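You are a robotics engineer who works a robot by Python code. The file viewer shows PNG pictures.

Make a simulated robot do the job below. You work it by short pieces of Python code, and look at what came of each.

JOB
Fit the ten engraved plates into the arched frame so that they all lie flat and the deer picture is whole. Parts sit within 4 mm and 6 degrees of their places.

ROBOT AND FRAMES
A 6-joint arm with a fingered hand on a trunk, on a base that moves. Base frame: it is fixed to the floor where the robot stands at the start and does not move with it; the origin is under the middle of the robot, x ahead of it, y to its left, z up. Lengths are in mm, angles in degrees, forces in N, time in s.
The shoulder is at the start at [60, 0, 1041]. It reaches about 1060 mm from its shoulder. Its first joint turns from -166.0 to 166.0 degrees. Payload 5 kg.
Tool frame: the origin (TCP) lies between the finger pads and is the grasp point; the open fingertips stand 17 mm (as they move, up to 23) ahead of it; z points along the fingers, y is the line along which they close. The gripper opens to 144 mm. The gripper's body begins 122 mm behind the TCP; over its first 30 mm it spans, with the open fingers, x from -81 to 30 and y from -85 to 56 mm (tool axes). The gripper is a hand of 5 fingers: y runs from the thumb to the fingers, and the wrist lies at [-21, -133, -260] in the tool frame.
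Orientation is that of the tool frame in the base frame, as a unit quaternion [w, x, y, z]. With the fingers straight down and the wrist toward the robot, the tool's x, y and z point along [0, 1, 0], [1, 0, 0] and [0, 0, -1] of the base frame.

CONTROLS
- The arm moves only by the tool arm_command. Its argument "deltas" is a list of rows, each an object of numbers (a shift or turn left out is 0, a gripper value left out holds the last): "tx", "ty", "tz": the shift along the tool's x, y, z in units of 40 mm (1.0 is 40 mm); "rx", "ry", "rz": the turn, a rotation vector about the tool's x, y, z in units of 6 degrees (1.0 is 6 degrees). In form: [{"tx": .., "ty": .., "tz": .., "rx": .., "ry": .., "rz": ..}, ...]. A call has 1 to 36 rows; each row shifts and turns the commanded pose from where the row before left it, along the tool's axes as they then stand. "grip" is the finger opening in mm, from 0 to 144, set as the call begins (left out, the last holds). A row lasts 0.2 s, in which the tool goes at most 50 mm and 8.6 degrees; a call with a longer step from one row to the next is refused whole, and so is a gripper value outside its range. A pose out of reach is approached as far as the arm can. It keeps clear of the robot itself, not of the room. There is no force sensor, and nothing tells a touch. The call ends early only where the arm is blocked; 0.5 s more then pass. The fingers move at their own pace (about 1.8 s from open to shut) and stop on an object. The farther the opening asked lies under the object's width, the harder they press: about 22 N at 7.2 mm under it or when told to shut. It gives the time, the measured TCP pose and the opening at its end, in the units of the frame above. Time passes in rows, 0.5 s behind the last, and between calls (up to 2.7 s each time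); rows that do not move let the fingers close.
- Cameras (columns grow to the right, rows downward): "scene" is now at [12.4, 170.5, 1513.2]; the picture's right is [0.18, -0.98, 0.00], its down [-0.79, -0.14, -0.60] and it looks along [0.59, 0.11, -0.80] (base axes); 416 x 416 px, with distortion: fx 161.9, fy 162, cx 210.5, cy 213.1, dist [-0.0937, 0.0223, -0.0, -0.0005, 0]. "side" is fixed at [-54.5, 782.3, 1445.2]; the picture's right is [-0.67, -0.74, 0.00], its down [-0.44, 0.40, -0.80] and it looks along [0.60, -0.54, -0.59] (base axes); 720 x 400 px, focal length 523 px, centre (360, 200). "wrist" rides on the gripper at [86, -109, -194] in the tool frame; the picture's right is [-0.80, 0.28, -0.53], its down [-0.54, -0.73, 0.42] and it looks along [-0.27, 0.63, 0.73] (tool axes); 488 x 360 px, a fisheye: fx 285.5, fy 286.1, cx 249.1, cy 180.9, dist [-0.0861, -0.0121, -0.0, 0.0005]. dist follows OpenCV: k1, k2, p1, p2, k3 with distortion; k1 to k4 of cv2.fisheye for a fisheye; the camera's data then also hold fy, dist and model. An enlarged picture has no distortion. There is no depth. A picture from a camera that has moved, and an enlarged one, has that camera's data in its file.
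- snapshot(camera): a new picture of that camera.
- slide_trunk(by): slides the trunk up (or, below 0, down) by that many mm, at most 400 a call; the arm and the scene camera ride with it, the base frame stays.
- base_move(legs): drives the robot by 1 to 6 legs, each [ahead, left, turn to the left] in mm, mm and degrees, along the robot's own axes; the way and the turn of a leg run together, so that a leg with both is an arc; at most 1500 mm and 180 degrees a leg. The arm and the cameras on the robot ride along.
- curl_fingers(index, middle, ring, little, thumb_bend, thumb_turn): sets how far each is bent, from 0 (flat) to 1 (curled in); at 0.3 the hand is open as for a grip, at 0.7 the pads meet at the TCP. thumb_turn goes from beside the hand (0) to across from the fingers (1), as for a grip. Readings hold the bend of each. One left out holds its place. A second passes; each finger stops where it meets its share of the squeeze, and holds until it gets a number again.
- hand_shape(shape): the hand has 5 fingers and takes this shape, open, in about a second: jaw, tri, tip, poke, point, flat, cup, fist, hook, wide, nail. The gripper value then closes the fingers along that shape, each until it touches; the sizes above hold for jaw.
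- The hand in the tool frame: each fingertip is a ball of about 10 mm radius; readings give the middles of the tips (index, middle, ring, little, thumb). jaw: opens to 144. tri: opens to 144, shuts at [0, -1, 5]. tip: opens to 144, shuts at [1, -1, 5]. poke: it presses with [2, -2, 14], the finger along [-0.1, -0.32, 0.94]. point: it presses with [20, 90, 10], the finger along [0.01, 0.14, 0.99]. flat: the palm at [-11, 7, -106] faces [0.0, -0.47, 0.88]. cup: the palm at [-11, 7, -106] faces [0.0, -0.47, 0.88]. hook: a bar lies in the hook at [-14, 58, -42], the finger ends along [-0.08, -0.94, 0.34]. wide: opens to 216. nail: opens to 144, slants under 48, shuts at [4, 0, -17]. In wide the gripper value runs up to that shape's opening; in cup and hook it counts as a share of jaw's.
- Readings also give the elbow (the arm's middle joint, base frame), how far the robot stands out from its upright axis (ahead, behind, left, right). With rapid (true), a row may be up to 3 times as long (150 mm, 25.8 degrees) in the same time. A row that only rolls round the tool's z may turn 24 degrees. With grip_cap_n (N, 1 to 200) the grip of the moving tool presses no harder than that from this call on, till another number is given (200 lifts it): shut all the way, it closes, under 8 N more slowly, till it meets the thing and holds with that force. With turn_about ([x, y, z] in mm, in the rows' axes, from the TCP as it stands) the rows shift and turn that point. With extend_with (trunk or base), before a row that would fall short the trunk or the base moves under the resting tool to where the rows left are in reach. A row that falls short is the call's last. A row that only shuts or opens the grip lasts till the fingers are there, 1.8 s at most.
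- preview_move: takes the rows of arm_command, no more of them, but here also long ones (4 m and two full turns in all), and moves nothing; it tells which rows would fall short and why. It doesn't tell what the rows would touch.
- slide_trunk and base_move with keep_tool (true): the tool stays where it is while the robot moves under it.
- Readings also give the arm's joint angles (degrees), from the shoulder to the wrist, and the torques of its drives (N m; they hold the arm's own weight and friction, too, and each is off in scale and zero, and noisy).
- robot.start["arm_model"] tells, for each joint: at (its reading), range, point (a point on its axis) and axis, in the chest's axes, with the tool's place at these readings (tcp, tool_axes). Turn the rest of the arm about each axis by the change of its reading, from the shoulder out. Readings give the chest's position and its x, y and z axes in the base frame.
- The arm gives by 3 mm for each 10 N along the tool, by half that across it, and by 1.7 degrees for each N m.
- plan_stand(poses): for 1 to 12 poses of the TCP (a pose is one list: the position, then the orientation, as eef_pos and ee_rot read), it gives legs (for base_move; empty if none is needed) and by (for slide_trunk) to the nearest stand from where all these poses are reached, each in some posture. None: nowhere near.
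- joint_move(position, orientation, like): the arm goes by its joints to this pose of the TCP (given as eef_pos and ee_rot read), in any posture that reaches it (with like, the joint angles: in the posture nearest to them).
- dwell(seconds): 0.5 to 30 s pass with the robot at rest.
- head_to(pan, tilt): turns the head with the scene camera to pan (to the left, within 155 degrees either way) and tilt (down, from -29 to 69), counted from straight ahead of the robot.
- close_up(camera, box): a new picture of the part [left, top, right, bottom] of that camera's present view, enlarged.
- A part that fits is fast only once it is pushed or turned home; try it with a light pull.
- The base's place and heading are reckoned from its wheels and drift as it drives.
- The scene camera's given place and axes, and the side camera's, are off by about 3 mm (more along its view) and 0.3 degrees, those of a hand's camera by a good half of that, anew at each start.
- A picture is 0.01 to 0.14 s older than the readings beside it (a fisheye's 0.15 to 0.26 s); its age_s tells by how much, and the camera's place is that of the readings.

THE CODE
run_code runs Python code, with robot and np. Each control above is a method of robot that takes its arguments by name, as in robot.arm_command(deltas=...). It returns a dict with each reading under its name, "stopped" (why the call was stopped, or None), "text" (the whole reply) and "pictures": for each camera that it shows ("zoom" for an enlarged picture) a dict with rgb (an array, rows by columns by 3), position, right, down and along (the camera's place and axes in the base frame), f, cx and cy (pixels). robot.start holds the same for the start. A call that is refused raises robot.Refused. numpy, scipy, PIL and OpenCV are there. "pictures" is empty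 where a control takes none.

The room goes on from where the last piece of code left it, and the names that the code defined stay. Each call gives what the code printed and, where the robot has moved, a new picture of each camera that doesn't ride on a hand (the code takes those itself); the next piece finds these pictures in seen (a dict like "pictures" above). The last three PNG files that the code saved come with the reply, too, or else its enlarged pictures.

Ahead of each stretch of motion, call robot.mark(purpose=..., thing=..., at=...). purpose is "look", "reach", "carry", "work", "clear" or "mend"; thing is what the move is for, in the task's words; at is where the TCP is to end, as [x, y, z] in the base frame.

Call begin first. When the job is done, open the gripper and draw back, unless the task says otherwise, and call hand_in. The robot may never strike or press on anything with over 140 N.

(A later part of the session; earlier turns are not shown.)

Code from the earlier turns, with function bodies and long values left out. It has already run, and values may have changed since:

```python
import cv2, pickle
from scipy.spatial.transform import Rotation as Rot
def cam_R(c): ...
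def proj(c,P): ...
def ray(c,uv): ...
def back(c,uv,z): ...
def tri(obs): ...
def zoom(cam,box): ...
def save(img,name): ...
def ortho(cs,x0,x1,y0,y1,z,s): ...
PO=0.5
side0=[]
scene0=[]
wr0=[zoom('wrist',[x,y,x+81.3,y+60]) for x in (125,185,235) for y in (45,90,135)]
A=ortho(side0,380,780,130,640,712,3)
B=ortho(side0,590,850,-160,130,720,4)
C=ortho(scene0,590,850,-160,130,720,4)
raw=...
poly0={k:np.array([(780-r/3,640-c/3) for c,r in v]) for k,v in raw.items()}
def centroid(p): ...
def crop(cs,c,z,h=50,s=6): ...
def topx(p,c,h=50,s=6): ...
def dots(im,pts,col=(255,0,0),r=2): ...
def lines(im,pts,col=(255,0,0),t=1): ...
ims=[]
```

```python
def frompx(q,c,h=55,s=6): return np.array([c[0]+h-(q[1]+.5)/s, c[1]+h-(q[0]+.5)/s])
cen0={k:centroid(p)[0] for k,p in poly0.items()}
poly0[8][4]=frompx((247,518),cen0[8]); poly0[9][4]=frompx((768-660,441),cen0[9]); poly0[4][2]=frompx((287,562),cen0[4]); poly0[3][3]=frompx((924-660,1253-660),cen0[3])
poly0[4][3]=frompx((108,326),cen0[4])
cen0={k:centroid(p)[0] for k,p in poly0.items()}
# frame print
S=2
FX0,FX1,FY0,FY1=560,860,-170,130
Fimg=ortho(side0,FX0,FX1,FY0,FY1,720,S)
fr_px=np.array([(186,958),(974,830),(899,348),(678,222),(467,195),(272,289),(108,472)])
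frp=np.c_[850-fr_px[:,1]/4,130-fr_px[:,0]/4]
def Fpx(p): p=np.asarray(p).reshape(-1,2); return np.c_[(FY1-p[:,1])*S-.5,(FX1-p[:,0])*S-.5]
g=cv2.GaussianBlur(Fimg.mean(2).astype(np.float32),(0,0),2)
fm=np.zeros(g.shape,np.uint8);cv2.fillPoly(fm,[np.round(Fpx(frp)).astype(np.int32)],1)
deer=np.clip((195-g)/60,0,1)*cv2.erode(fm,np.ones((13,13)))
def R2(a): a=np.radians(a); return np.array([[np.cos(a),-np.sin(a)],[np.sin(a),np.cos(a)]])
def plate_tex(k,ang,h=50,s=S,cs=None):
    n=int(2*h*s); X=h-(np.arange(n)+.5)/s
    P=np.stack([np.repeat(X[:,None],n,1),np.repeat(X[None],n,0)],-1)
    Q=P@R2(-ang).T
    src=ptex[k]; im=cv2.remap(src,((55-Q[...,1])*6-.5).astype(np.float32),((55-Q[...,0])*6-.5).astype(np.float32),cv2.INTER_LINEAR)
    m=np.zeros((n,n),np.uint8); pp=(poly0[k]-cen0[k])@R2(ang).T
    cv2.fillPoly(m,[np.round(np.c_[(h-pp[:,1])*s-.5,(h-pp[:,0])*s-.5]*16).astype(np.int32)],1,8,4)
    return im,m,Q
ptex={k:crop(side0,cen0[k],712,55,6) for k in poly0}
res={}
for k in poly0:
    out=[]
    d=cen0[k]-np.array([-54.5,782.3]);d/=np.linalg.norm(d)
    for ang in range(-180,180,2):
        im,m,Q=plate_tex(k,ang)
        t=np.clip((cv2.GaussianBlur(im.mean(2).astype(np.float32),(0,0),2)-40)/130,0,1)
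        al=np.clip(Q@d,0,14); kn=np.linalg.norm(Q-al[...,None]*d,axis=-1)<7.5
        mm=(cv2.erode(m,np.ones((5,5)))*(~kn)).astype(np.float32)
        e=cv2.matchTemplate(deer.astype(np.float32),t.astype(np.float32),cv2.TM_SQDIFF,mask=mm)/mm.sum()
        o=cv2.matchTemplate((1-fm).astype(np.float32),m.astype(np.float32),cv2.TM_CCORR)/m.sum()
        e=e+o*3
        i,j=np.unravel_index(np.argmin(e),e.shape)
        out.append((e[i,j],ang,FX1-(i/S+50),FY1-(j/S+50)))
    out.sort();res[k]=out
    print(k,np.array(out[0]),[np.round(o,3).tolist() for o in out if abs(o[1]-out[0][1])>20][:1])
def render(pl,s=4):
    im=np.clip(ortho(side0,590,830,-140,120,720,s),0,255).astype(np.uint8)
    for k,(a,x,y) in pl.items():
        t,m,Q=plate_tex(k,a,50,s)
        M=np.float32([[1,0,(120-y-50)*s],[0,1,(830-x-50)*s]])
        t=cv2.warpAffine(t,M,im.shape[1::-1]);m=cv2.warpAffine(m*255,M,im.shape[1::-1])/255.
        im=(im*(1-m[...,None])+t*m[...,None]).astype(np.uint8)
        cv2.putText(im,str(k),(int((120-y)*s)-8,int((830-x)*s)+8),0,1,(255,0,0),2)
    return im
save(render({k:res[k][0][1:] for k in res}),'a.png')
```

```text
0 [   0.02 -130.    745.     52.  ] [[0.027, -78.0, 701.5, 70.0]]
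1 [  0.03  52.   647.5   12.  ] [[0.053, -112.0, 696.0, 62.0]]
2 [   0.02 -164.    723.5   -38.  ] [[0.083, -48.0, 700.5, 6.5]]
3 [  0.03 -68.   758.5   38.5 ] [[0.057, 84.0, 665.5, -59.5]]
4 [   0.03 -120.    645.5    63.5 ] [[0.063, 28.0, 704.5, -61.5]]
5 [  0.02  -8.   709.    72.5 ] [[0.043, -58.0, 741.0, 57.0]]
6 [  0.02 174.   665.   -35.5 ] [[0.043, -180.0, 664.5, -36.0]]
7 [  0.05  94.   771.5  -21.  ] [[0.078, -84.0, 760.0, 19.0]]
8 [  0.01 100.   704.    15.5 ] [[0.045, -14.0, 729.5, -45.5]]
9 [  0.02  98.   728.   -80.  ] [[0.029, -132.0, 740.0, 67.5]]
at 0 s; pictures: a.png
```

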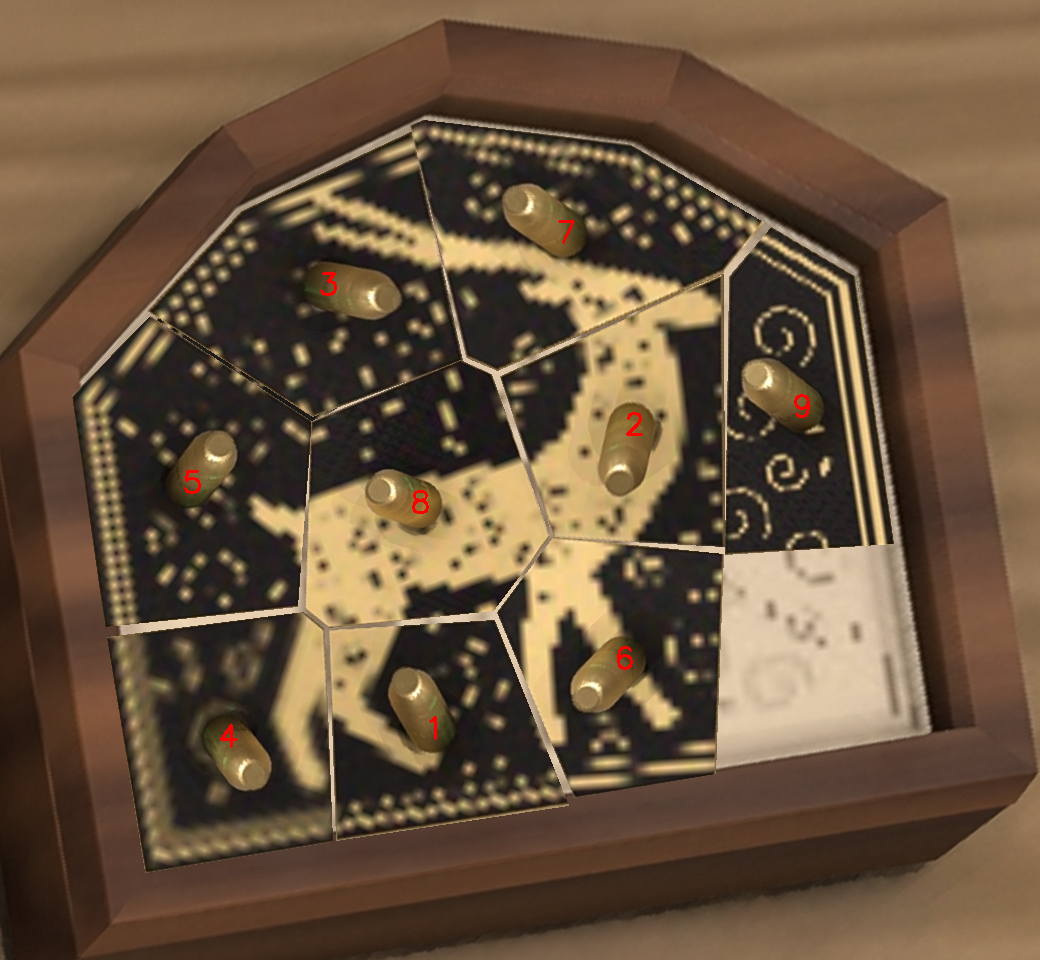

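```python
P=robot.start['pictures']
sd=[zoom('side',[x,y,x+360,y+200]) for x in (0,180,360) for y in (0,100,200)]
sc=[zoom('scene',[x,y,x+140,y+140]) for x in (0,70,140,210,276) for y in (140,210,276)]
def grid(im,x0,x1,y0,y1,s,step=100):
    im=np.ascontiguousarray(np.clip(im,0,255).astype(np.uint8))
    for x in range(int(np.ceil(x0/step))*step,int(x1),step):
        r=int((x1-x)*s);cv2.line(im,(0,r),(im.shape[1],r),(255,255,0),1);cv2.putText(im,str(x),(0,r-2),0,.4,(255,255,0),1)
    for y in range(int(np.ceil(y0/step))*step,int(y1),step):
        c=int((y1-y)*s);cv2.line(im,(c,0),(c,im.shape[0]),(255,255,0),1);cv2.putText(im,str(y),(c+2,12),0,.4,(255,255,0),1)
    return im
save(grid(ortho(sd,-300,1000,-500,1000,700,.7),-300,1000,-500,1000,.7),'a.png')
save(grid(ortho([P['scene']],-500,1000,-500,1200,700,.7),-500,1000,-500,1200,.7),'b.png')
save(cv2.resize(P['scene']['rgb'],None,fx=2.5,fy=2.5,interpolation=cv2.INTER_CUBIC),'c.png')
```

```text
at 0 s; pictures: a.png, b.png, c.png
```

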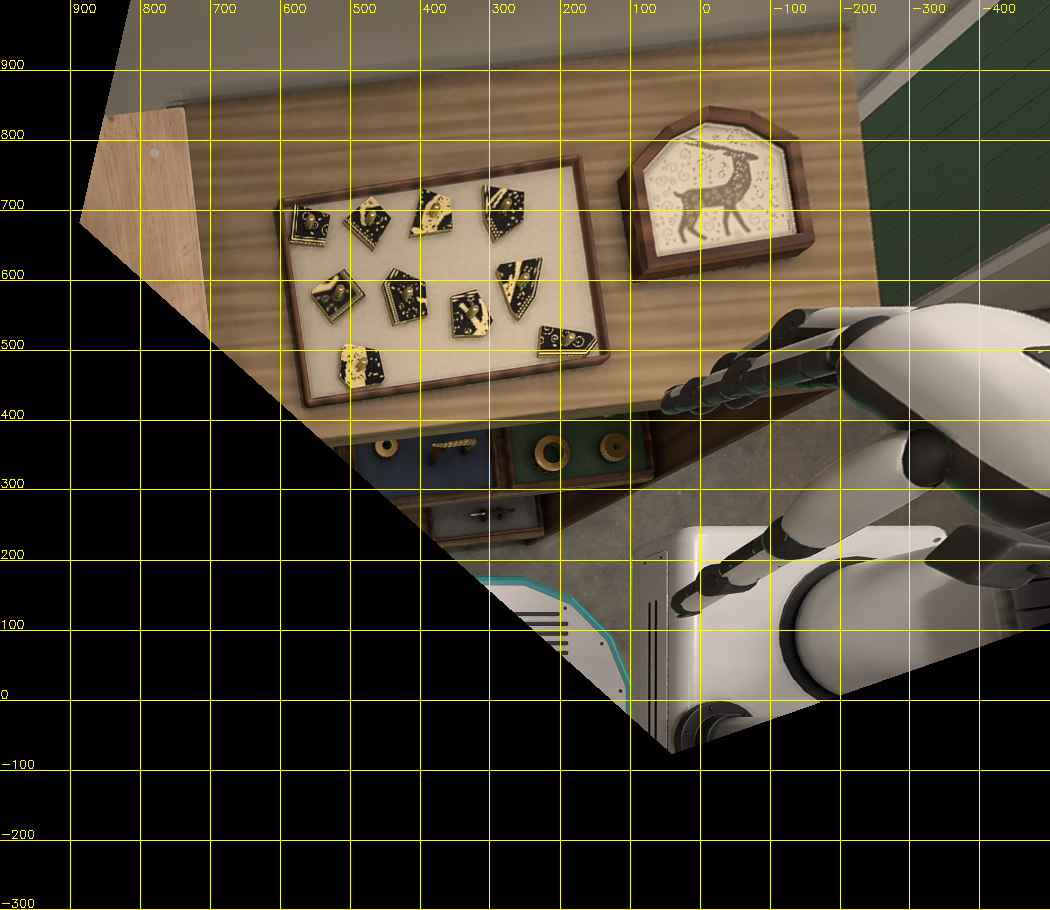

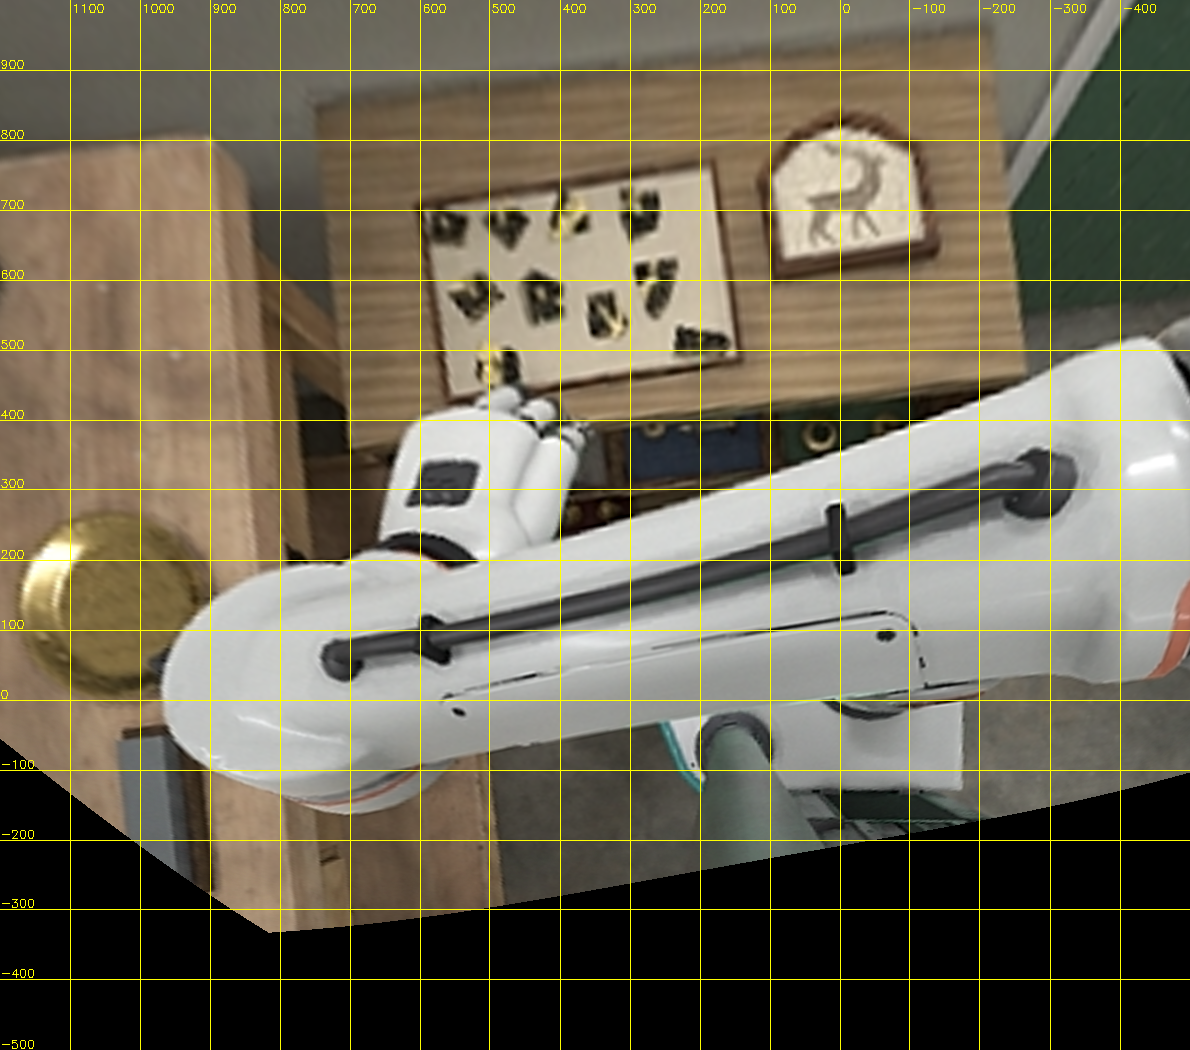

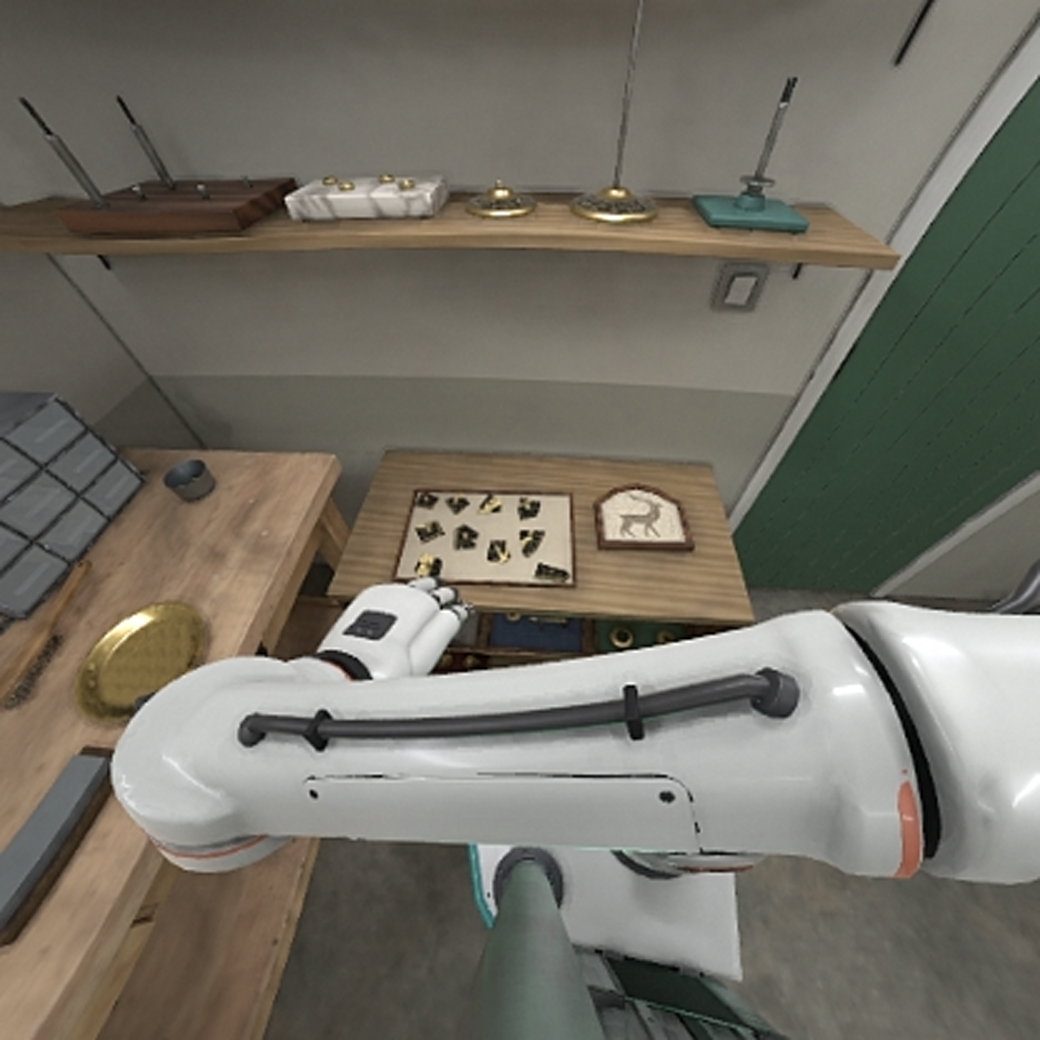

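```python
am=robot.start['arm_model']
q0=np.array(am['at']);AX=np.array(am['axis'],float);PT=np.array(am['point'],float);RG=np.array(am['range'],float)
J=[0,1,3,4,5,6]
for j in J: AX[j]/=np.linalg.norm(AX[j])
T0R=Rot.from_matrix(np.array(am['tool_axes']).T).as_matrix();T0p=np.array(am['tcp'])
def rod(a,t):
    K=np.array([[0,-a[2],a[1]],[a[2],0,-a[0]],[-a[1],a[0],0]]);return np.eye(3)+np.sin(t)*K+(1-np.cos(t))*K@K
def fk(q):
    R=np.eye(3);p=np.zeros(3);axs=[];pts=[]
    for j in J:
        axs.append(R@AX[j]);pts.append(R@PT[j]+p)
        Rj=rod(AX[j],np.radians(q[j]-q0[j]));p=R@(PT[j]-Rj@PT[j])+p;R=R@Rj
    return R@T0p+p,R@T0R,np.array(axs),np.array(pts)
def ik(p,R,q,it=30):
    q=np.array(q,float)
    for _ in range(it):
        pp,RR,a,pt=fk(q)
        e=np.r_[p-pp,200*Rot.from_matrix(R@RR.T).as_rotvec()]
        if np.linalg.norm(e)<.05: return q,True
        Jm=np.vstack([np.cross(a,pp-pt).T,200*a.T])
        dq=np.linalg.solve(Jm.T@Jm+4*np.eye(6),Jm.T@e)
        m=np.abs(dq).max()
        if m>.3:dq*=.3/m
        q[J]+=np.degrees(dq)
    return q,False
def Ryaw(psi):
    c,s=np.cos(np.radians(psi)),np.sin(np.radians(psi))
    return np.array([[-s,c,0],[c,s,0],[0,0,-1.]])   # columns: tool x,y,z ; y at angle psi
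print(Ryaw(0))
def inlim(q,m=3): return all(RG[j,0]+m<=q[j]<=RG[j,1]-m for j in J)
def goto_q(q,chest,p1,psi0,psi1,n=12):
    p0=fk(q)[0];ok=True
    for t in np.linspace(0,1,n+1)[1:]:
        q,ok=ik(p0+(np.array(p1)-chest-p0)*t,Ryaw(psi0+(psi1-psi0)*t),q)
    return q,ok
def yaw_range(chest,p,verbose=False):
    q,ok=goto_q(q0,chest,[chest[0]+500,chest[1]+100,chest[2]-200],0,0)
    rad=np.degrees(np.arctan2(p[1]-chest[1],p[0]-chest[0]-60))
    q,ok=goto_q(q,chest,p,0,rad)
    if not ok: return None
    out=[]
    for sg in (-1,1):
        qq=q.copy();last=rad
        for d in range(5,300,5):
            qq,ok=ik(np.array(p)-chest,Ryaw(rad+sg*d),qq)
            if not ok or not inlim(qq) or qq[3]<15: break
            last=rad+sg*d
            if verbose and d%20==0: print(round(last),qq)
        out.append(round(last))
    return out
place0={k:np.array(res[k][0][1:]) for k in res};place0[0]=np.array([104,669,-85.])
for chest in ([0,0,1039],[40,230,1039],[40,230,900],[50,150,1039]):
    chest=np.array(chest,float);print(chest)
    for k in range(10):
        print('  ',k,yaw_range(chest,[*cen0[k],725]),yaw_range(chest,[*place0[k][1:],738]),place0[k][0])
print(yaw_range(np.array([40,230,1039.]),[700,0,738],True))
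```

```text
[[-0.  1.  0.]
 [ 1.  0.  0.]
 [ 0.  0. -1.]]
[   0.    0. 1039.]
   0 [-22, 88] [-223, -8] 104.0
   1 [-47, 108] [-214, 1] 52.0
   2 [-73, 117] [-3, -3] -164.0
   3 [-100, 130] [-117, 108] -68.0
   4 [-59, 136] [-209, 6] -120.0
   5 [40, 40] [6, 6] -8.0
   6 [35, 35] [-218, -3] 174.0
   7 [27, 27] [-117, 98] 94.0
   8 [-115, 50] [1, 1] 100.0
   9 [25, 25] [-7, -7] 98.0
[  40.  230. 1039.]
   0 [30, 30] [-29, -29] 104.0
   1 [-192, 23] [-237, -22] 52.0
   2 [-200, 15] [-23, -23] -164.0
   3 [6, 6] [-16, -16] -68.0
   4 [32, 32] [-17, -17] -120.0
   5 [23, 23] [-235, -15] -8.0
   6 [13, 13] [-240, -25] 174.0
   7 [4, 4] [-20, -20] 94.0
   8 [35, 35] [-185, -20] 100.0
   9 [-4, -4] [-26, -26] 98.0
[ 40. 230. 900.]
   0 [-110, 145] [-174, 86] 104.0
   1 [-142, 138] [-242, 93] 52.0
   2 [-205, 130] [-153, 87] -164.0
   3 [-214, 121] [-141, 94] -68.0
   4 [-183, 147] [-237, 98] -120.0
   5 [-192, 138] [-170, 100] -8.0
   6 [-197, 128] [-185, 90] 174.0
   7 [-211, 119] [-130, 75] 94.0
   8 [-175, 150] [-170, 95] 100.0
   9 [-4, -4] [-146, 74] 98.0
[  50.  150. 1039.]
   0 [-88, 142] [-238, -23] 104.0
   1 [-120, 30] [-14, -14] 52.0
   2 [-192, 23] [-17, -17] -164.0
   3 [14, 14] [-10, -10] -68.0
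   4 [39, 39] [-9, -9] -120.0
   5 [31, 31] [-222, -7] -8.0
   6 [23, 23] [-233, -18] 174.0
   7 [14, 14] [-14, -14] 94.0
   8 [43, 43] [-228, -13] 100.0
   9 [7, 7] [-20, -20] 98.0
[-21, -21]
at 0 s; pictures: none, as the robot has not moved
```

```python
def sweep(chest,p,step=20):
    chest=np.array(chest,float)
    q,ok=goto_q(q0,chest,[chest[0]+450,chest[1]+100,chest[2]-50],0,0)
    rad=np.degrees(np.arctan2(p[1]-chest[1],p[0]-chest[0]-60))
    q,ok=goto_q(q,chest,p,0,rad)
    rows=[]
    for sg in (-1,1):
        qq=q.copy()
        for d in range(0,185,5):
            qq,ok=ik(np.array(p)-chest,Ryaw(rad+sg*d),qq)
            if d%step==0 and (d>0 or sg>0): rows.append([rad+sg*d,ok,*qq[J],*(fk(qq)[3][2]+chest)])
    rows.sort();print(chest,p);print(np.round(np.array(rows)).astype(int))
sweep([40,230,900],[700,0,738])
sweep([40,230,780],[700,0,738])
sweep([40,230,780],[500,200,725])
sweep([40,230,780],[666,562,725])
```

```text
[ 40. 230. 900.] [700, 0, 738]
[[-201    0   19   75   13  -97  188   84  433  113  953]
 [-181    0   16   72   19 -107  187   66  436  133  969]
 [-161    1   13   61   41  -76  143   90  419  155 1040]
 [-141    1   11   51   57  -68  119   93  395  174 1091]
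 [-121    1    9   43   72  -65   99   91  366  186 1133]
 [-101    1    9   35   85  -63   80   88  333  193 1167]
 [ -81    1   10   28   95  -62   62   82  300  193 1192]
 [ -61    1   13   23  103  -59   43   71  272  188 1209]
 [ -41    1   18   21  107  -45   26   49  253  179 1218]
 [ -21    1   23   20  107    1   18  -11  248  165 1218]
 [  -1    1   28   23  103   33   29  -67  254  147 1210]
 [  19    1   31   28   96   34   47  -94  271  125 1194]
 [  39    1   33   34   86   26   65 -114  295  103 1170]
 [  59    1   33   42   73   15   84 -132  324   85 1137]
 [  79    1   31   50   59    2  104 -150  354   74 1096]
 [  99    1   29   60   42  -16  127 -173  384   71 1045]
 [ 119    1   26   73   18  -55  168 -217  415   75  965]
 [ 139    0   23   72   19  -67  170 -238  422   94  971]
 [ 159    0   19   72   19 -102  193 -282  429  114  972]]
[ 40. 230. 780.] [700, 0, 738]
[[-201    0   19   62   20 -107  195   74  413  121  912]
 [-181    0   16   62   21  -86  165   86  418  139  914]
 [-161    0   13   63   20 -107  173   55  424  155  908]
 [-141    1   11   48   46  -84  141   71  385  176  987]
 [-121    1    9   38   63  -73  116   76  345  190 1036]
 [-101    1    9   29   77  -66   94   73  304  197 1071]
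 [ -81    1   10   21   88  -60   75   66  264  199 1095]
 [ -61    1   13   16   95  -52   56   53  231  198 1110]
 [ -41    1   18   13  100  -35   41   28  210  193 1117]
 [ -21    1   23   12  100   -7   36  -13  205  184 1117]
 [  -1    1   28   15   96   15   44  -55  216  167 1111]
 [  19    1   31   21   88   20   60  -85  239  144 1097]
 [  39    1   33   28   78   16   78 -108  270  119 1073]
 [  59    1   33   37   64    7   99 -128  305   97 1040]
 [  79    1   31   47   48   -7  122 -151  344   80  993]
 [  99    1   29   63   20  -42  164 -192  391   67  907]
 [ 119    0   26   60   25  -57  171 -219  392   84  924]
 [ 139    0   23   62   20  -59  164 -229  404   99  913]
 [ 159    0   19   61   21  -71  164 -251  411  119  915]]
[ 40. 230. 780.] [500, 200, 725]
[[-184    1    2   17   96  -47  132  134  241  224 1107]
 [-164    1   -3   15   98  -54  129  122  231  236 1111]
 [-144    1   -8   12  103  -59  123  112  209  243 1119]
 [-124    1  -12    7  109  -62  113  104  178  245 1127]
 [-104    1  -14    0  116  -64  102   96  140  239 1134]
 [ -84    1  -16   -7  124  -64   89   88   96  227 1136]
 [ -64    1  -14  -15  131  -62   74   78   50  216 1132]
 [ -44    1  -10  -22  137  -56   57   62    7  213 1123]
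 [ -24    1   -1  -26  140  -38   41   33  -21  226 1115]
 [  -4    1    9  -27  140   -4   34  -17  -22  247 1114]
 [  16    1   17  -22  137   21   43  -65    6  258 1122]
 [  36    1   22  -16  132   26   59  -97   47  250 1132]
 [  56    1   24   -8  125   21   74 -120   92  233 1136]
 [  76    1   23   -1  117   13   88 -139  134  215 1134]
 [  96    1   20    6  110    2  101 -156  172  203 1128]
 [ 116    1   16   11  103  -10  112 -174  203  199 1120]
 [ 136    1   12   15   98  -23  122 -192  226  202 1112]
 [ 156    1    7   17   96  -36  129 -210  240  212 1107]
 [ 176    1    2   17   96  -47  132 -226  241  224 1107]]
[ 40. 230. 780.] [666, 562, 725]
[[-150    0  -32   64   18  -80  171  101  384  407  900]
 [-130    0  -36   65   16 -101  181   71  375  425  893]
 [-110    0  -38   67   14 -112  176   50  367  441  884]
 [ -90    1  -41   52   40  -86  143   69  331  427  965]
 [ -70    1  -42   41   59  -73  116   75  295  404 1021]
 [ -50    1  -42   32   74  -66   94   73  264  377 1060]
 [ -30    1  -41   24   85  -60   74   66  238  348 1086]
 [ -10    1  -38   19   93  -52   55   53  219  321 1103]
 [  10    1  -33   15   98  -35   40   29  211  301 1111]
 [  30    1  -28   15   98   -6   35  -13  216  291 1111]
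 [  50    1  -24   18   94   16   43  -55  236  288 1104]
 [  70    1  -20   24   86   21   59  -85  267  290 1088]
 [  90    1  -19   31   75   17   78 -107  305  298 1063]
 [ 110    1  -19   40   61    7   99 -128  344  312 1026]
 [ 130    1  -20   51   42   -8  123 -151  382  332  972]
 [ 150    0  -22   65   19  -28  151 -179  411  357  897]
 [ 170    0  -25   65   18  -30  151 -191  407  371  892]
 [ 190    0  -28   66   17  -35  151 -206  400  386  891]
 [ 210    0  -31   66   16  -44  151 -224  391  402  891]]
at 0 s; pictures: none, as the robot has not moved
```

```python
from scipy.optimize import least_squares
def corr_cam(c,dp):
    # dp: rotation vector (deg, camera axes) + shift (mm, camera axes)
    d=dict(c);R=Rot.from_matrix(cam_R(c).T).as_matrix()
    Rn=R@Rot.from_rotvec(np.radians(dp[:3])).as_matrix()
    d['right'],d['down'],d['along']=Rn.T; d['position']=np.array(c['position'])+R@dp[3:]
    return d
def gray(im): return (np.asarray(im,np.float32)@np.array([.45,.45,.1],np.float32))
def match(ref,mask,tst,hp=20,sr=20,step=16,thr=.8,mine=4.):
    out=[];H,W=ref.shape
    gx=cv2.Sobel(ref,cv2.CV_32F,1,0)/8;gy=cv2.Sobel(ref,cv2.CV_32F,0,1)/8
    for r in range(hp+sr,H-hp-sr,step):
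        for c in range(hp+sr,W-hp-sr,step):
            m=mask[r-hp:r+hp+1,c-hp:c+hp+1]
            if m.mean()<.7: continue
            a=gx[r-hp:r+hp+1,c-hp:c+hp+1][m>0];b=gy[r-hp:r+hp+1,c-hp:c+hp+1][m>0]
            ev=np.linalg.eigvalsh([[np.mean(a*a),np.mean(a*b)],[np.mean(a*b),np.mean(b*b)]])
            if ev[0]<mine or ev[0]<.12*ev[1]: continue
            t=ref[r-hp:r+hp+1,c-hp:c+hp+1];s=tst[r-hp-sr:r+hp+sr+1,c-hp-sr:c+hp+sr+1]
            if m.all(): e=cv2.matchTemplate(s,t,cv2.TM_CCOEFF_NORMED)
            else: e=cv2.matchTemplate(s,t,cv2.TM_CCOEFF_NORMED,mask=m.astype(np.float32))
            e=np.nan_to_num(e,nan=0,posinf=0,neginf=0);e[e>1.001]=0
            i,j=np.unravel_index(np.argmax(e),e.shape)
            if e[i,j]<thr or i in(0,2*sr) or j in(0,2*sr): continue
            g=np.array([e[i,j+1]-e[i,j-1],e[i+1,j]-e[i-1,j]])/2
            xy=(e[i+1,j+1]+e[i-1,j-1]-e[i+1,j-1]-e[i-1,j+1])/4
            Hs=np.array([[e[i,j+1]+e[i,j-1]-2*e[i,j],xy],[xy,e[i+1,j]+e[i-1,j]-2*e[i,j]]])
            if np.linalg.det(Hs)<=0: continue
            d=-np.linalg.solve(Hs,g)
            if np.abs(d).max()>1.2: continue
            out.append((c,r,c+j-sr+d[0],r+i-sr+d[1],e[i,j]))
    return np.array(out).reshape(-1,5)
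def px2w(q,x1,y1,s,z): return np.c_[x1-(q[:,1]+.5)/s,y1-(q[:,0]+.5)/s,np.full(len(q),z)]
def w2px(p,x1,y1,s): p=np.asarray(p);return np.c_[(y1-p[:,1])*s-.5,(x1-p[:,0])*s-.5]
def polymask(p,x1,y1,s,shape,er=0):
    m=np.zeros(shape,np.uint8);cv2.fillPoly(m,[np.round(w2px(p,x1,y1,s)*16).astype(np.int32)],1,8,4)
    if er>0: m=cv2.erode(m,cv2.getStructuringElement(cv2.MORPH_ELLIPSE,(2*int(er*s)+1,)*2))
    return m
def knobmask(c,ztop,cams,x1,y1,s,shape,r=7.5,h=12):
    m=np.zeros(shape,np.uint8)
    for cp in cams:
        cp=np.array(cp);t=c+(c-cp[:2])*h/(cp[2]-ztop-h)
        a,b=np.round(w2px(np.array([c,t]),x1,y1,s)).astype(int);cv2.line(m,tuple(a),tuple(b),1,int(2*r*s))
    return m
def ncoord(c,P):
    Q=(P-np.array(c['position']))@Rot.from_matrix(cam_R(c).T).as_matrix();return Q[:,:2]/Q[:,2:]
def blur(a,s): return cv2.GaussianBlur(a,(0,0),s)
def plate_obs(k,cs,z=712,sr=30,sig=1.5,thr=.85):
    c=cen0[k];h=55;s=4
    A=blur(gray(ortho(side0,c[0]-h,c[0]+h,c[1]-h,c[1]+h,z,s)),sig);B=blur(gray(ortho(cs,c[0]-h,c[0]+h,c[1]-h,c[1]+h,z,s)),sig)
    m=polymask(poly0[k],c[0]+h,c[1]+h,s,A.shape,.8)*(1-knobmask(c,z,[side0[0]['position'],cs[0]['position']],c[0]+h,c[1]+h,s,A.shape))
    M=match(A,m,B,hp=24,sr=sr,step=16,thr=thr)
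    if len(M)>3:
        d=M[:,2:4]-M[:,:2];M=M[np.linalg.norm(d-np.median(d,0),axis=1)<5]
    return px2w(M[:,:2],c[0]+h,c[1]+h,s,z),px2w(M[:,2:4],c[0]+h,c[1]+h,s,z)
def floor_obs(cs,z=720,sr=30,sig=1.5,thr=.8):
    s=4;A=blur(gray(ortho(side0,590,850,-160,130,z,s)),sig);B=blur(gray(ortho(cs,590,850,-160,130,z,s)),sig)
    m=polymask(frp,850,130,s,A.shape,7)
    M=match(A,m,B,hp=32,sr=sr,step=32,thr=thr,mine=.7)
    if len(M)>3:
        d=M[:,2:4]-M[:,:2];M=M[np.linalg.norm(d-np.median(d,0),axis=1)<10]
    return px2w(M[:,:2],850,130,s,z),px2w(M[:,2:4],850,130,s,z)
OBS=[]
for nm,cs in (('scene',scene0),('wrist',wr0)):
    for k in range(10):
        a,b=plate_obs(k,cs,sig=2 if nm=='scene' else 1.5)
        print(nm,k,len(a),(b-a).mean(0)[:2] if len(a) else '',(b-a).std(0)[:2] if len(a) else '')
        if len(a)>3: OBS.append(dict(cam=nm,c=cs[0],plane='tray',a=a,b=b))
a,b=floor_obs(scene0,sig=2.5);print(len(a),(b-a).mean(0),(b-a).std(0));OBS.append(dict(cam='scene',c=scene0[0],plane='floor',a=a,b=b))
def reback(c0,c1,P,z):
    d=(P-np.array(c0['position']))@Rot.from_matrix(cam_R(c0).T).as_matrix()@cam_R(c1)
    p=np.array(c1['position']);return p+d*((z-p[2])/d[:,2])[:,None]
def rs(x):
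    dp={'side':x[0:6],'scene':x[6:12],'wrist':x[12:18]};zz={'tray':x[18],'floor':x[19]}
    S_=corr_cam(side0[0],dp['side']);r=[]
    for o in OBS:
        r.append((reback(side0[0],S_,o['a'],zz[o['plane']])-reback(o['c'],corr_cam(o['c'],dp[o['cam']]),o['b'],zz[o['plane']]))[:,:2].ravel()/.3)
    sg=np.array([.2,.2,.2,2,2,3.5]);r+=[x[0:6]/sg,x[6:12]/sg,x[12:18]/(sg*.6)]
    return np.concatenate(r)
x=np.zeros(20);x[18:]=712,720
sol=least_squares(rs,x,loss='soft_l1');print(sol.x,np.std(sol.fun[:-18])*.3)
print(np.sqrt(np.diag(np.linalg.inv(sol.jac.T@sol.jac))))
```

```text
scene 0 37 [ 0.94 -5.93] [0.16 0.16]
scene 1 76 [ 0.5  -5.31] [0.16 0.17]
scene 2 79 [ 0.07 -4.32] [0.19 0.19]
scene 3 100 [-0.45 -3.44] [0.19 0.17]
scene 4 46 [ 1.58 -5.22] [0.16 0.16]
scene 5 116 [ 1.18 -4.38] [0.14 0.22]
scene 6 79 [ 1.06 -3.38] [0.15 0.15]
scene 7 117 [ 0.36 -2.88] [0.19 0.17]
scene 8 103 [ 2.18 -4.6 ] [0.14 0.16]
scene 9 53 [ 0.88 -1.93] [0.07 0.27]
wrist 0 36 [ 1.02 -0.41] [0.02 0.03]
wrist 1 71 [ 0.95 -0.43] [0.05 0.06]
wrist 2 78 [ 0.78 -0.33] [0.04 0.03]
wrist 3 97 [ 0.55 -0.36] [0.05 0.05]
wrist 4 60 [ 0.76 -0.55] [0.06 0.03]
wrist 5 120 [ 0.68 -0.48] [0.03 0.08]
wrist 6 84 [ 0.48 -0.42] [0.03 0.02]
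wrist 7 123 [ 0.37 -0.45] [0.04 0.02]
wrist 8 108 [ 0.48 -0.59] [0.06 0.04]
wrist 9 0  
268 [-1.45 -2.04  0.  ] [0.44 0.45 0.  ]
[ -0.16  -0.1    0.12   2.25  -2.54   2.88   0.15  -0.27  -0.04  -0.35   2.71  -4.21  -0.01  -0.04   0.05  -0.6   -1.01   1.15 714.48 720.5 ] 0.06202427193895347
[0.03 0.08 0.06 2.13 1.48 3.28 0.03 0.07 0.08 1.8  1.73 2.75 0.06 0.05 0.08 1.26 1.49 2.05 3.9  3.86]
at 0 s; pictures: none, as the robot has not moved
```

```python
from scipy.ndimage import map_coordinates
DPS=sol.x[:6].copy();DPC=sol.x[6:12].copy();DPW=sol.x[12:18].copy();ZT,ZF=sol.x[18:20]
sideC=[corr_cam(c,DPS) for c in side0];sceneC=[corr_cam(c,DPC) for c in scene0];wrC=[corr_cam(c,DPW) for c in wr0]
def up3(p,z): p=np.asarray(p,float).reshape(-1,2);return np.c_[p,np.full(len(p),z)]
poly1={k:reback(side0[0],sideC[0],up3(p,712),ZT)[:,:2] for k,p in poly0.items()}
def sample(cs,P):
    acc=np.zeros(P.shape[:-1]+(3,));ws=np.zeros(P.shape[:-1])
    for c in cs:
        uv=proj(c,P).astype(np.float32); h,w=c['rgb'].shape[:2]
        wt=np.clip(np.minimum(np.minimum(uv[...,0]-1,w-2-uv[...,0]),np.minimum(uv[...,1]-1,h-2-uv[...,1])),0,30)
        if wt.max()<=0: continue
        im=cv2.remap(c['rgb'].astype(np.float32),uv[...,0]-PO,uv[...,1]-PO,cv2.INTER_CUBIC)
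        acc+=im*wt[...,None];ws+=wt
    return acc/np.maximum(ws,1e-6)[...,None]
def strip(cs,a,b,z,w=2.5,ds=.05,mar=1.2,n=None):
    L=np.linalg.norm(b-a);t=(b-a)/L;nn=np.array([t[1],-t[0]])
    u=np.linspace(mar,L-mar,n or max(6,int(L*3)));v=np.arange(-w,w+1e-6,ds)
    P=a+u[None,:,None]*t+v[:,None,None]*nn
    return sample(cs,np.concatenate([P,np.full(P.shape[:2]+(1,),z)],-1)),u,v,t,nn,L
def fit_edge(cs,a,b,z,rng=.9,mar=1.2):
    im,u,v,t,nn,L=strip(cs,a,b,z,mar=mar)
    im=cv2.GaussianBlur(im.astype(np.float32),(0,0),sigmaX=1.5,sigmaY=2.)
    g=np.sqrt(np.linalg.norm(np.gradient(im,axis=0),axis=-1))
    best=None;os_=np.arange(-rng,rng+.01,.04)
    A,B=np.meshgrid(os_,os_,indexing='ij')
    if L<12: A=B=os_[:,None]
    off=A[...,None]+(B-A)[...,None]*u/L
    sc_=map_coordinates(g,[(off-v[0])/.05,np.broadcast_to(np.arange(len(u)),off.shape)],order=1).mean(-1)
    i=np.unravel_index(np.argmax(sc_),sc_.shape)
    return a+A[i]*nn,b+B[i]*nn,(A[i],B[i],sc_[i])
def isect(l1,l2):
    t=np.linalg.solve(np.c_[l1[1]-l1[0],l2[0]-l2[1]],l2[0]-l1[0]);return l1[0]+t[0]*(l1[1]-l1[0])
def refine(cs,p,z):
    ls=[fit_edge(cs,p[i],p[(i+1)%len(p)],z) for i in range(len(p))]
    return np.array([isect(ls[i-1],ls[i]) for i in range(len(p))]),ls
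poly2={};ims=[]
for k,p in poly1.items():
    poly2[k],ls=refine(sideC,p,ZT)
    pw,lw=refine(wrC,poly2[k],ZT)
    print(k,'side',[np.round(l[2][:2],2).tolist() for l in ls]);print('   wrist',[np.round(l[2][:2],2).tolist() for l in lw])
    c=centroid(poly2[k])[0]
    im=crop(sideC,c,ZT,50,7);
    for q in topx(poly2[k],c,50,7): dots(im,[q],r=2)
    ims.append(im)
save(np.vstack([np.hstack(ims[0:2]),np.hstack(ims[2:4])]),'a.png')
save(np.vstack([np.hstack(ims[4:6]),np.hstack(ims[6:8])]),'b.png')
save(np.hstack(ims[8:10]),'c.png')
```

```text
0 side [[-0.14, -0.3], [0.02, 0.1], [-0.06, 0.14], [0.02, -0.02]]
   wrist [[0.22, 0.1], [0.02, -0.14], [0.1, 0.1], [0.02, -0.02]]
1 side [[-0.06, -0.3], [0.02, -0.62], [0.46, 0.14], [0.1, -0.1]]
   wrist [[0.06, 0.02], [0.06, -0.06], [-0.06, 0.14], [0.22, -0.1]]
2 side [[-0.34, 0.18], [0.58, -0.22], [0.1, 0.1], [0.78, 0.22]]
   wrist [[-0.02, 0.06], [0.18, -0.14], [-0.02, -0.3], [-0.22, -0.26]]
3 side [[-0.02, -0.06], [-0.06, -0.02], [0.06, 0.22], [0.3, 0.18], [0.18, -0.02]]
   wrist [[0.1, 0.1], [-0.3, -0.3], [-0.18, -0.02], [-0.1, -0.1], [-0.1, -0.06]]
4 side [[-0.1, -0.22], [0.06, -0.18], [0.18, -0.18], [0.3, 0.3], [0.34, -0.5]]
   wrist [[-0.06, -0.06], [-0.06, -0.02], [0.02, 0.02], [0.26, 0.26], [0.26, 0.02]]
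5 side [[-0.14, -0.14], [-0.22, -0.26], [0.14, -0.42], [-0.02, -0.26], [0.18, -0.34]]
   wrist [[0.06, 0.06], [0.06, 0.1], [0.06, 0.06], [0.02, 0.06], [-0.02, -0.14]]
6 side [[-0.46, -0.14], [-0.06, -0.22], [0.02, -0.5], [0.22, -0.42], [0.14, 0.22]]
   wrist [[0.02, 0.02], [-0.06, -0.02], [0.22, -0.78], [-0.1, 0.1], [-0.06, -0.02]]
7 side [[0.06, -0.22], [-0.1, -0.1], [-0.34, 0.14], [0.02, -0.3], [0.62, 0.34], [0.78, 0.14], [0.38, 0.38]]
   wrist [[0.1, 0.26], [-0.34, -0.34], [-0.3, -0.14], [-0.1, -0.1], [-0.02, 0.02], [-0.02, -0.1], [-0.06, -0.06]]
8 side [[0.14, 0.02], [0.3, -0.14], [0.02, 0.02], [0.18, -0.34], [0.26, -0.46], [-0.1, 0.3], [0.22, 0.22]]
   wrist [[0.18, -0.02], [-0.06, 0.14], [-0.02, -0.02], [0.14, 0.02], [-0.18, 0.06], [0.02, 0.14], [0.22, 0.22]]
9 side [[-0.34, -0.06], [-0.02, -0.18], [0.02, -0.02], [0.46, -0.18], [-0.3, 0.14]]
   wrist [[0.9, -0.78], [-0.42, 0.38], [-0.02, -0.38], [-0.1, -0.1], [0.06, 0.62]]
at 0 s; pictures: a.png, b.png, c.png
```

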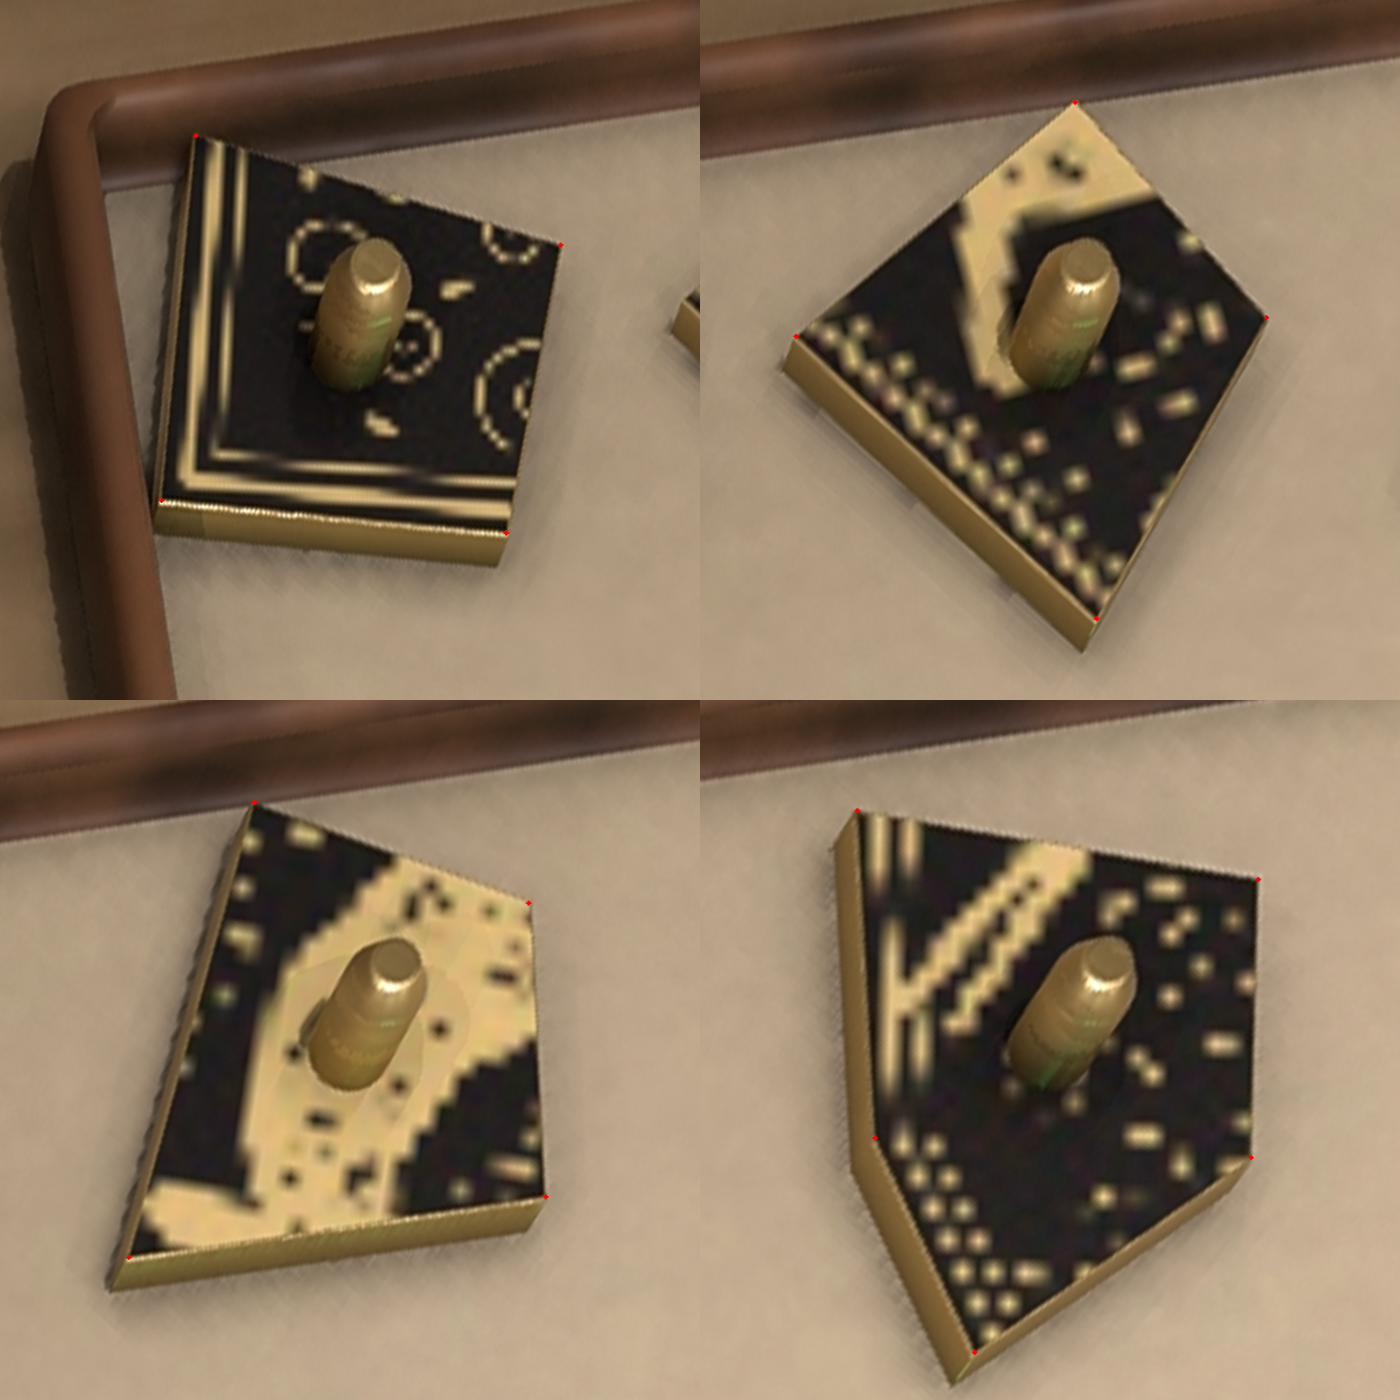

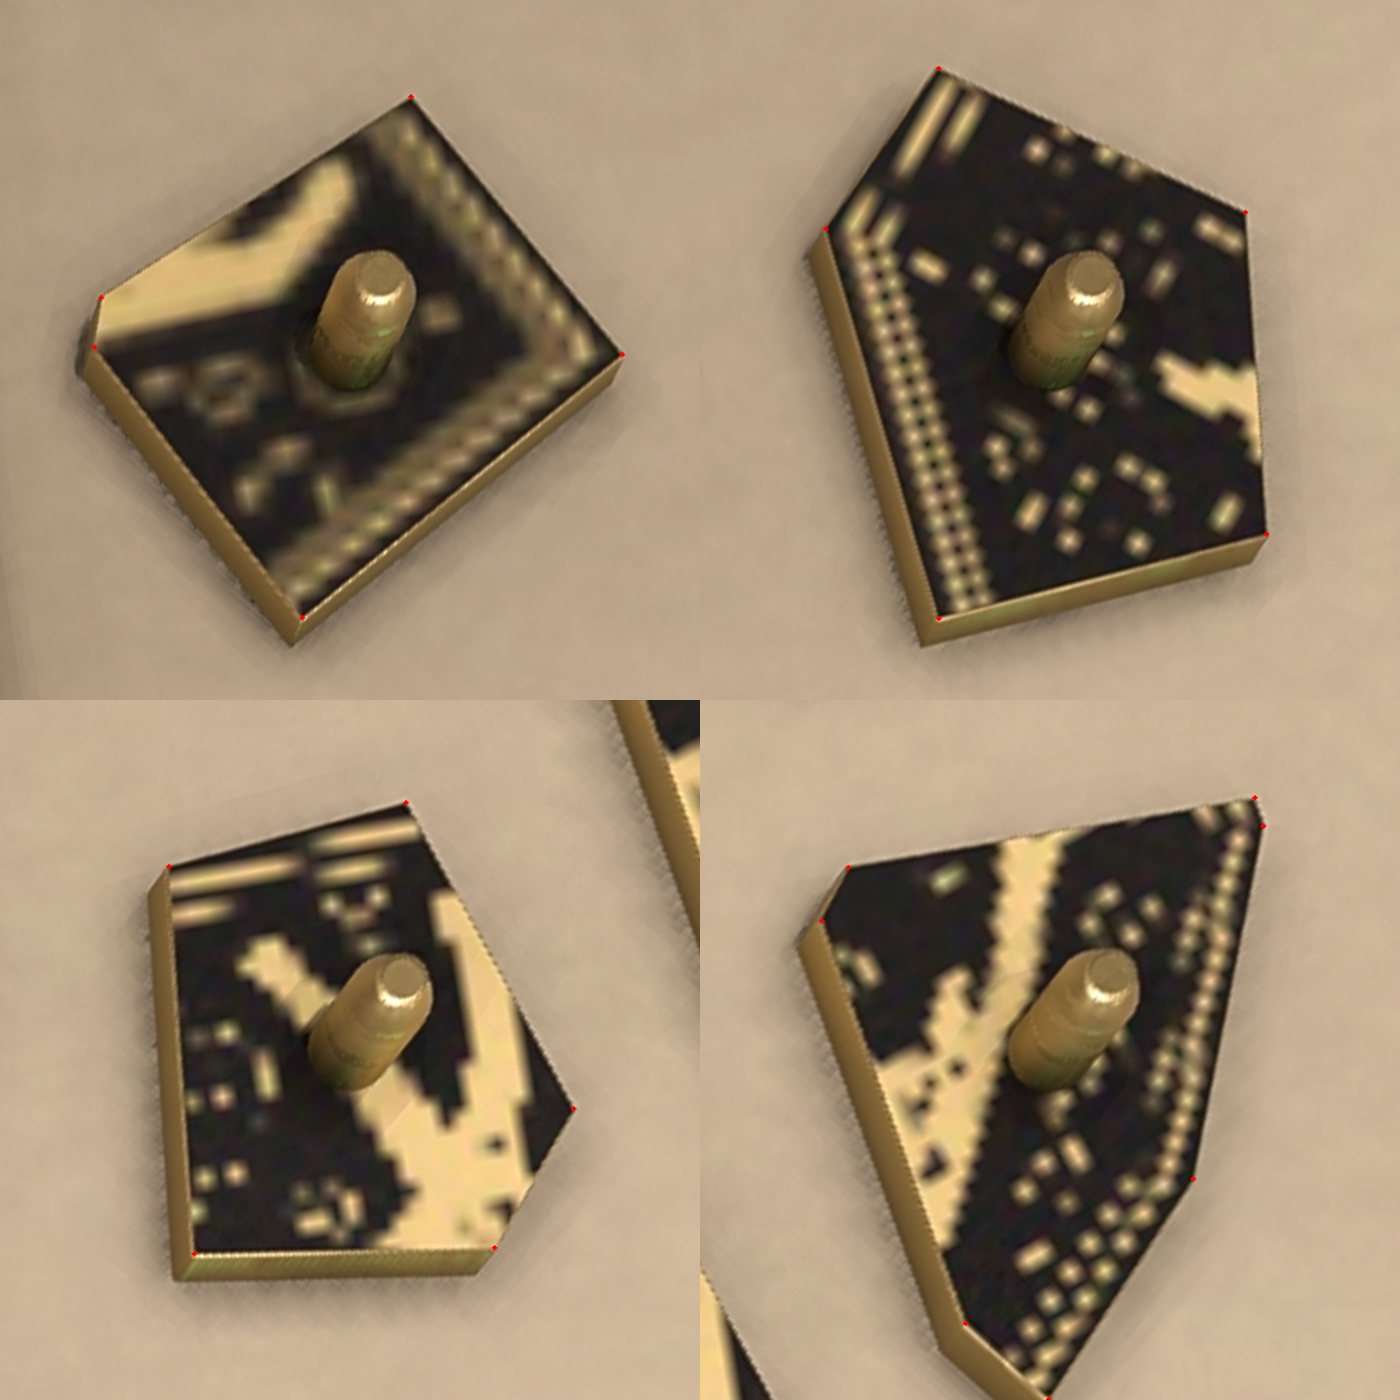

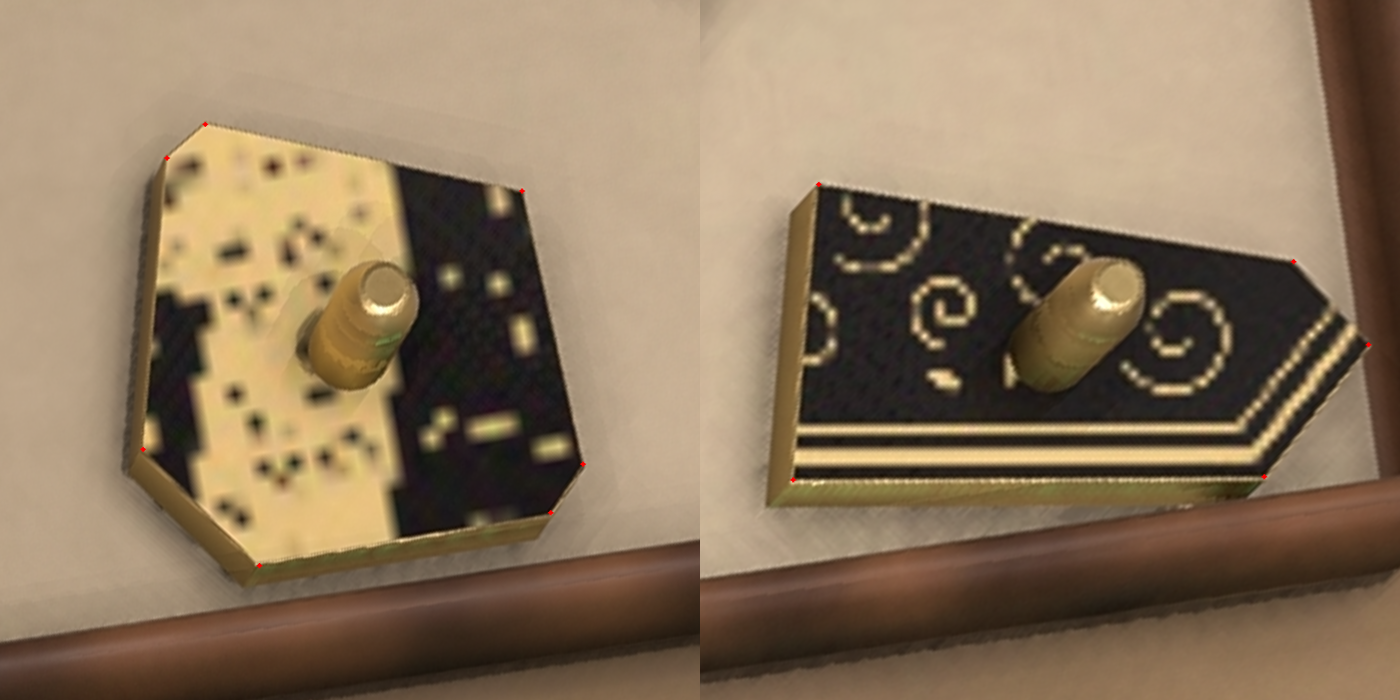

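```python
save(ortho(sideC,600,840,-150,110,ZF+8,6),'a.png')
save(ortho(sceneC,600,840,-150,110,ZF+8,4),'b.png')
```

```text
at 0 s; pictures: a.png, b.png
```

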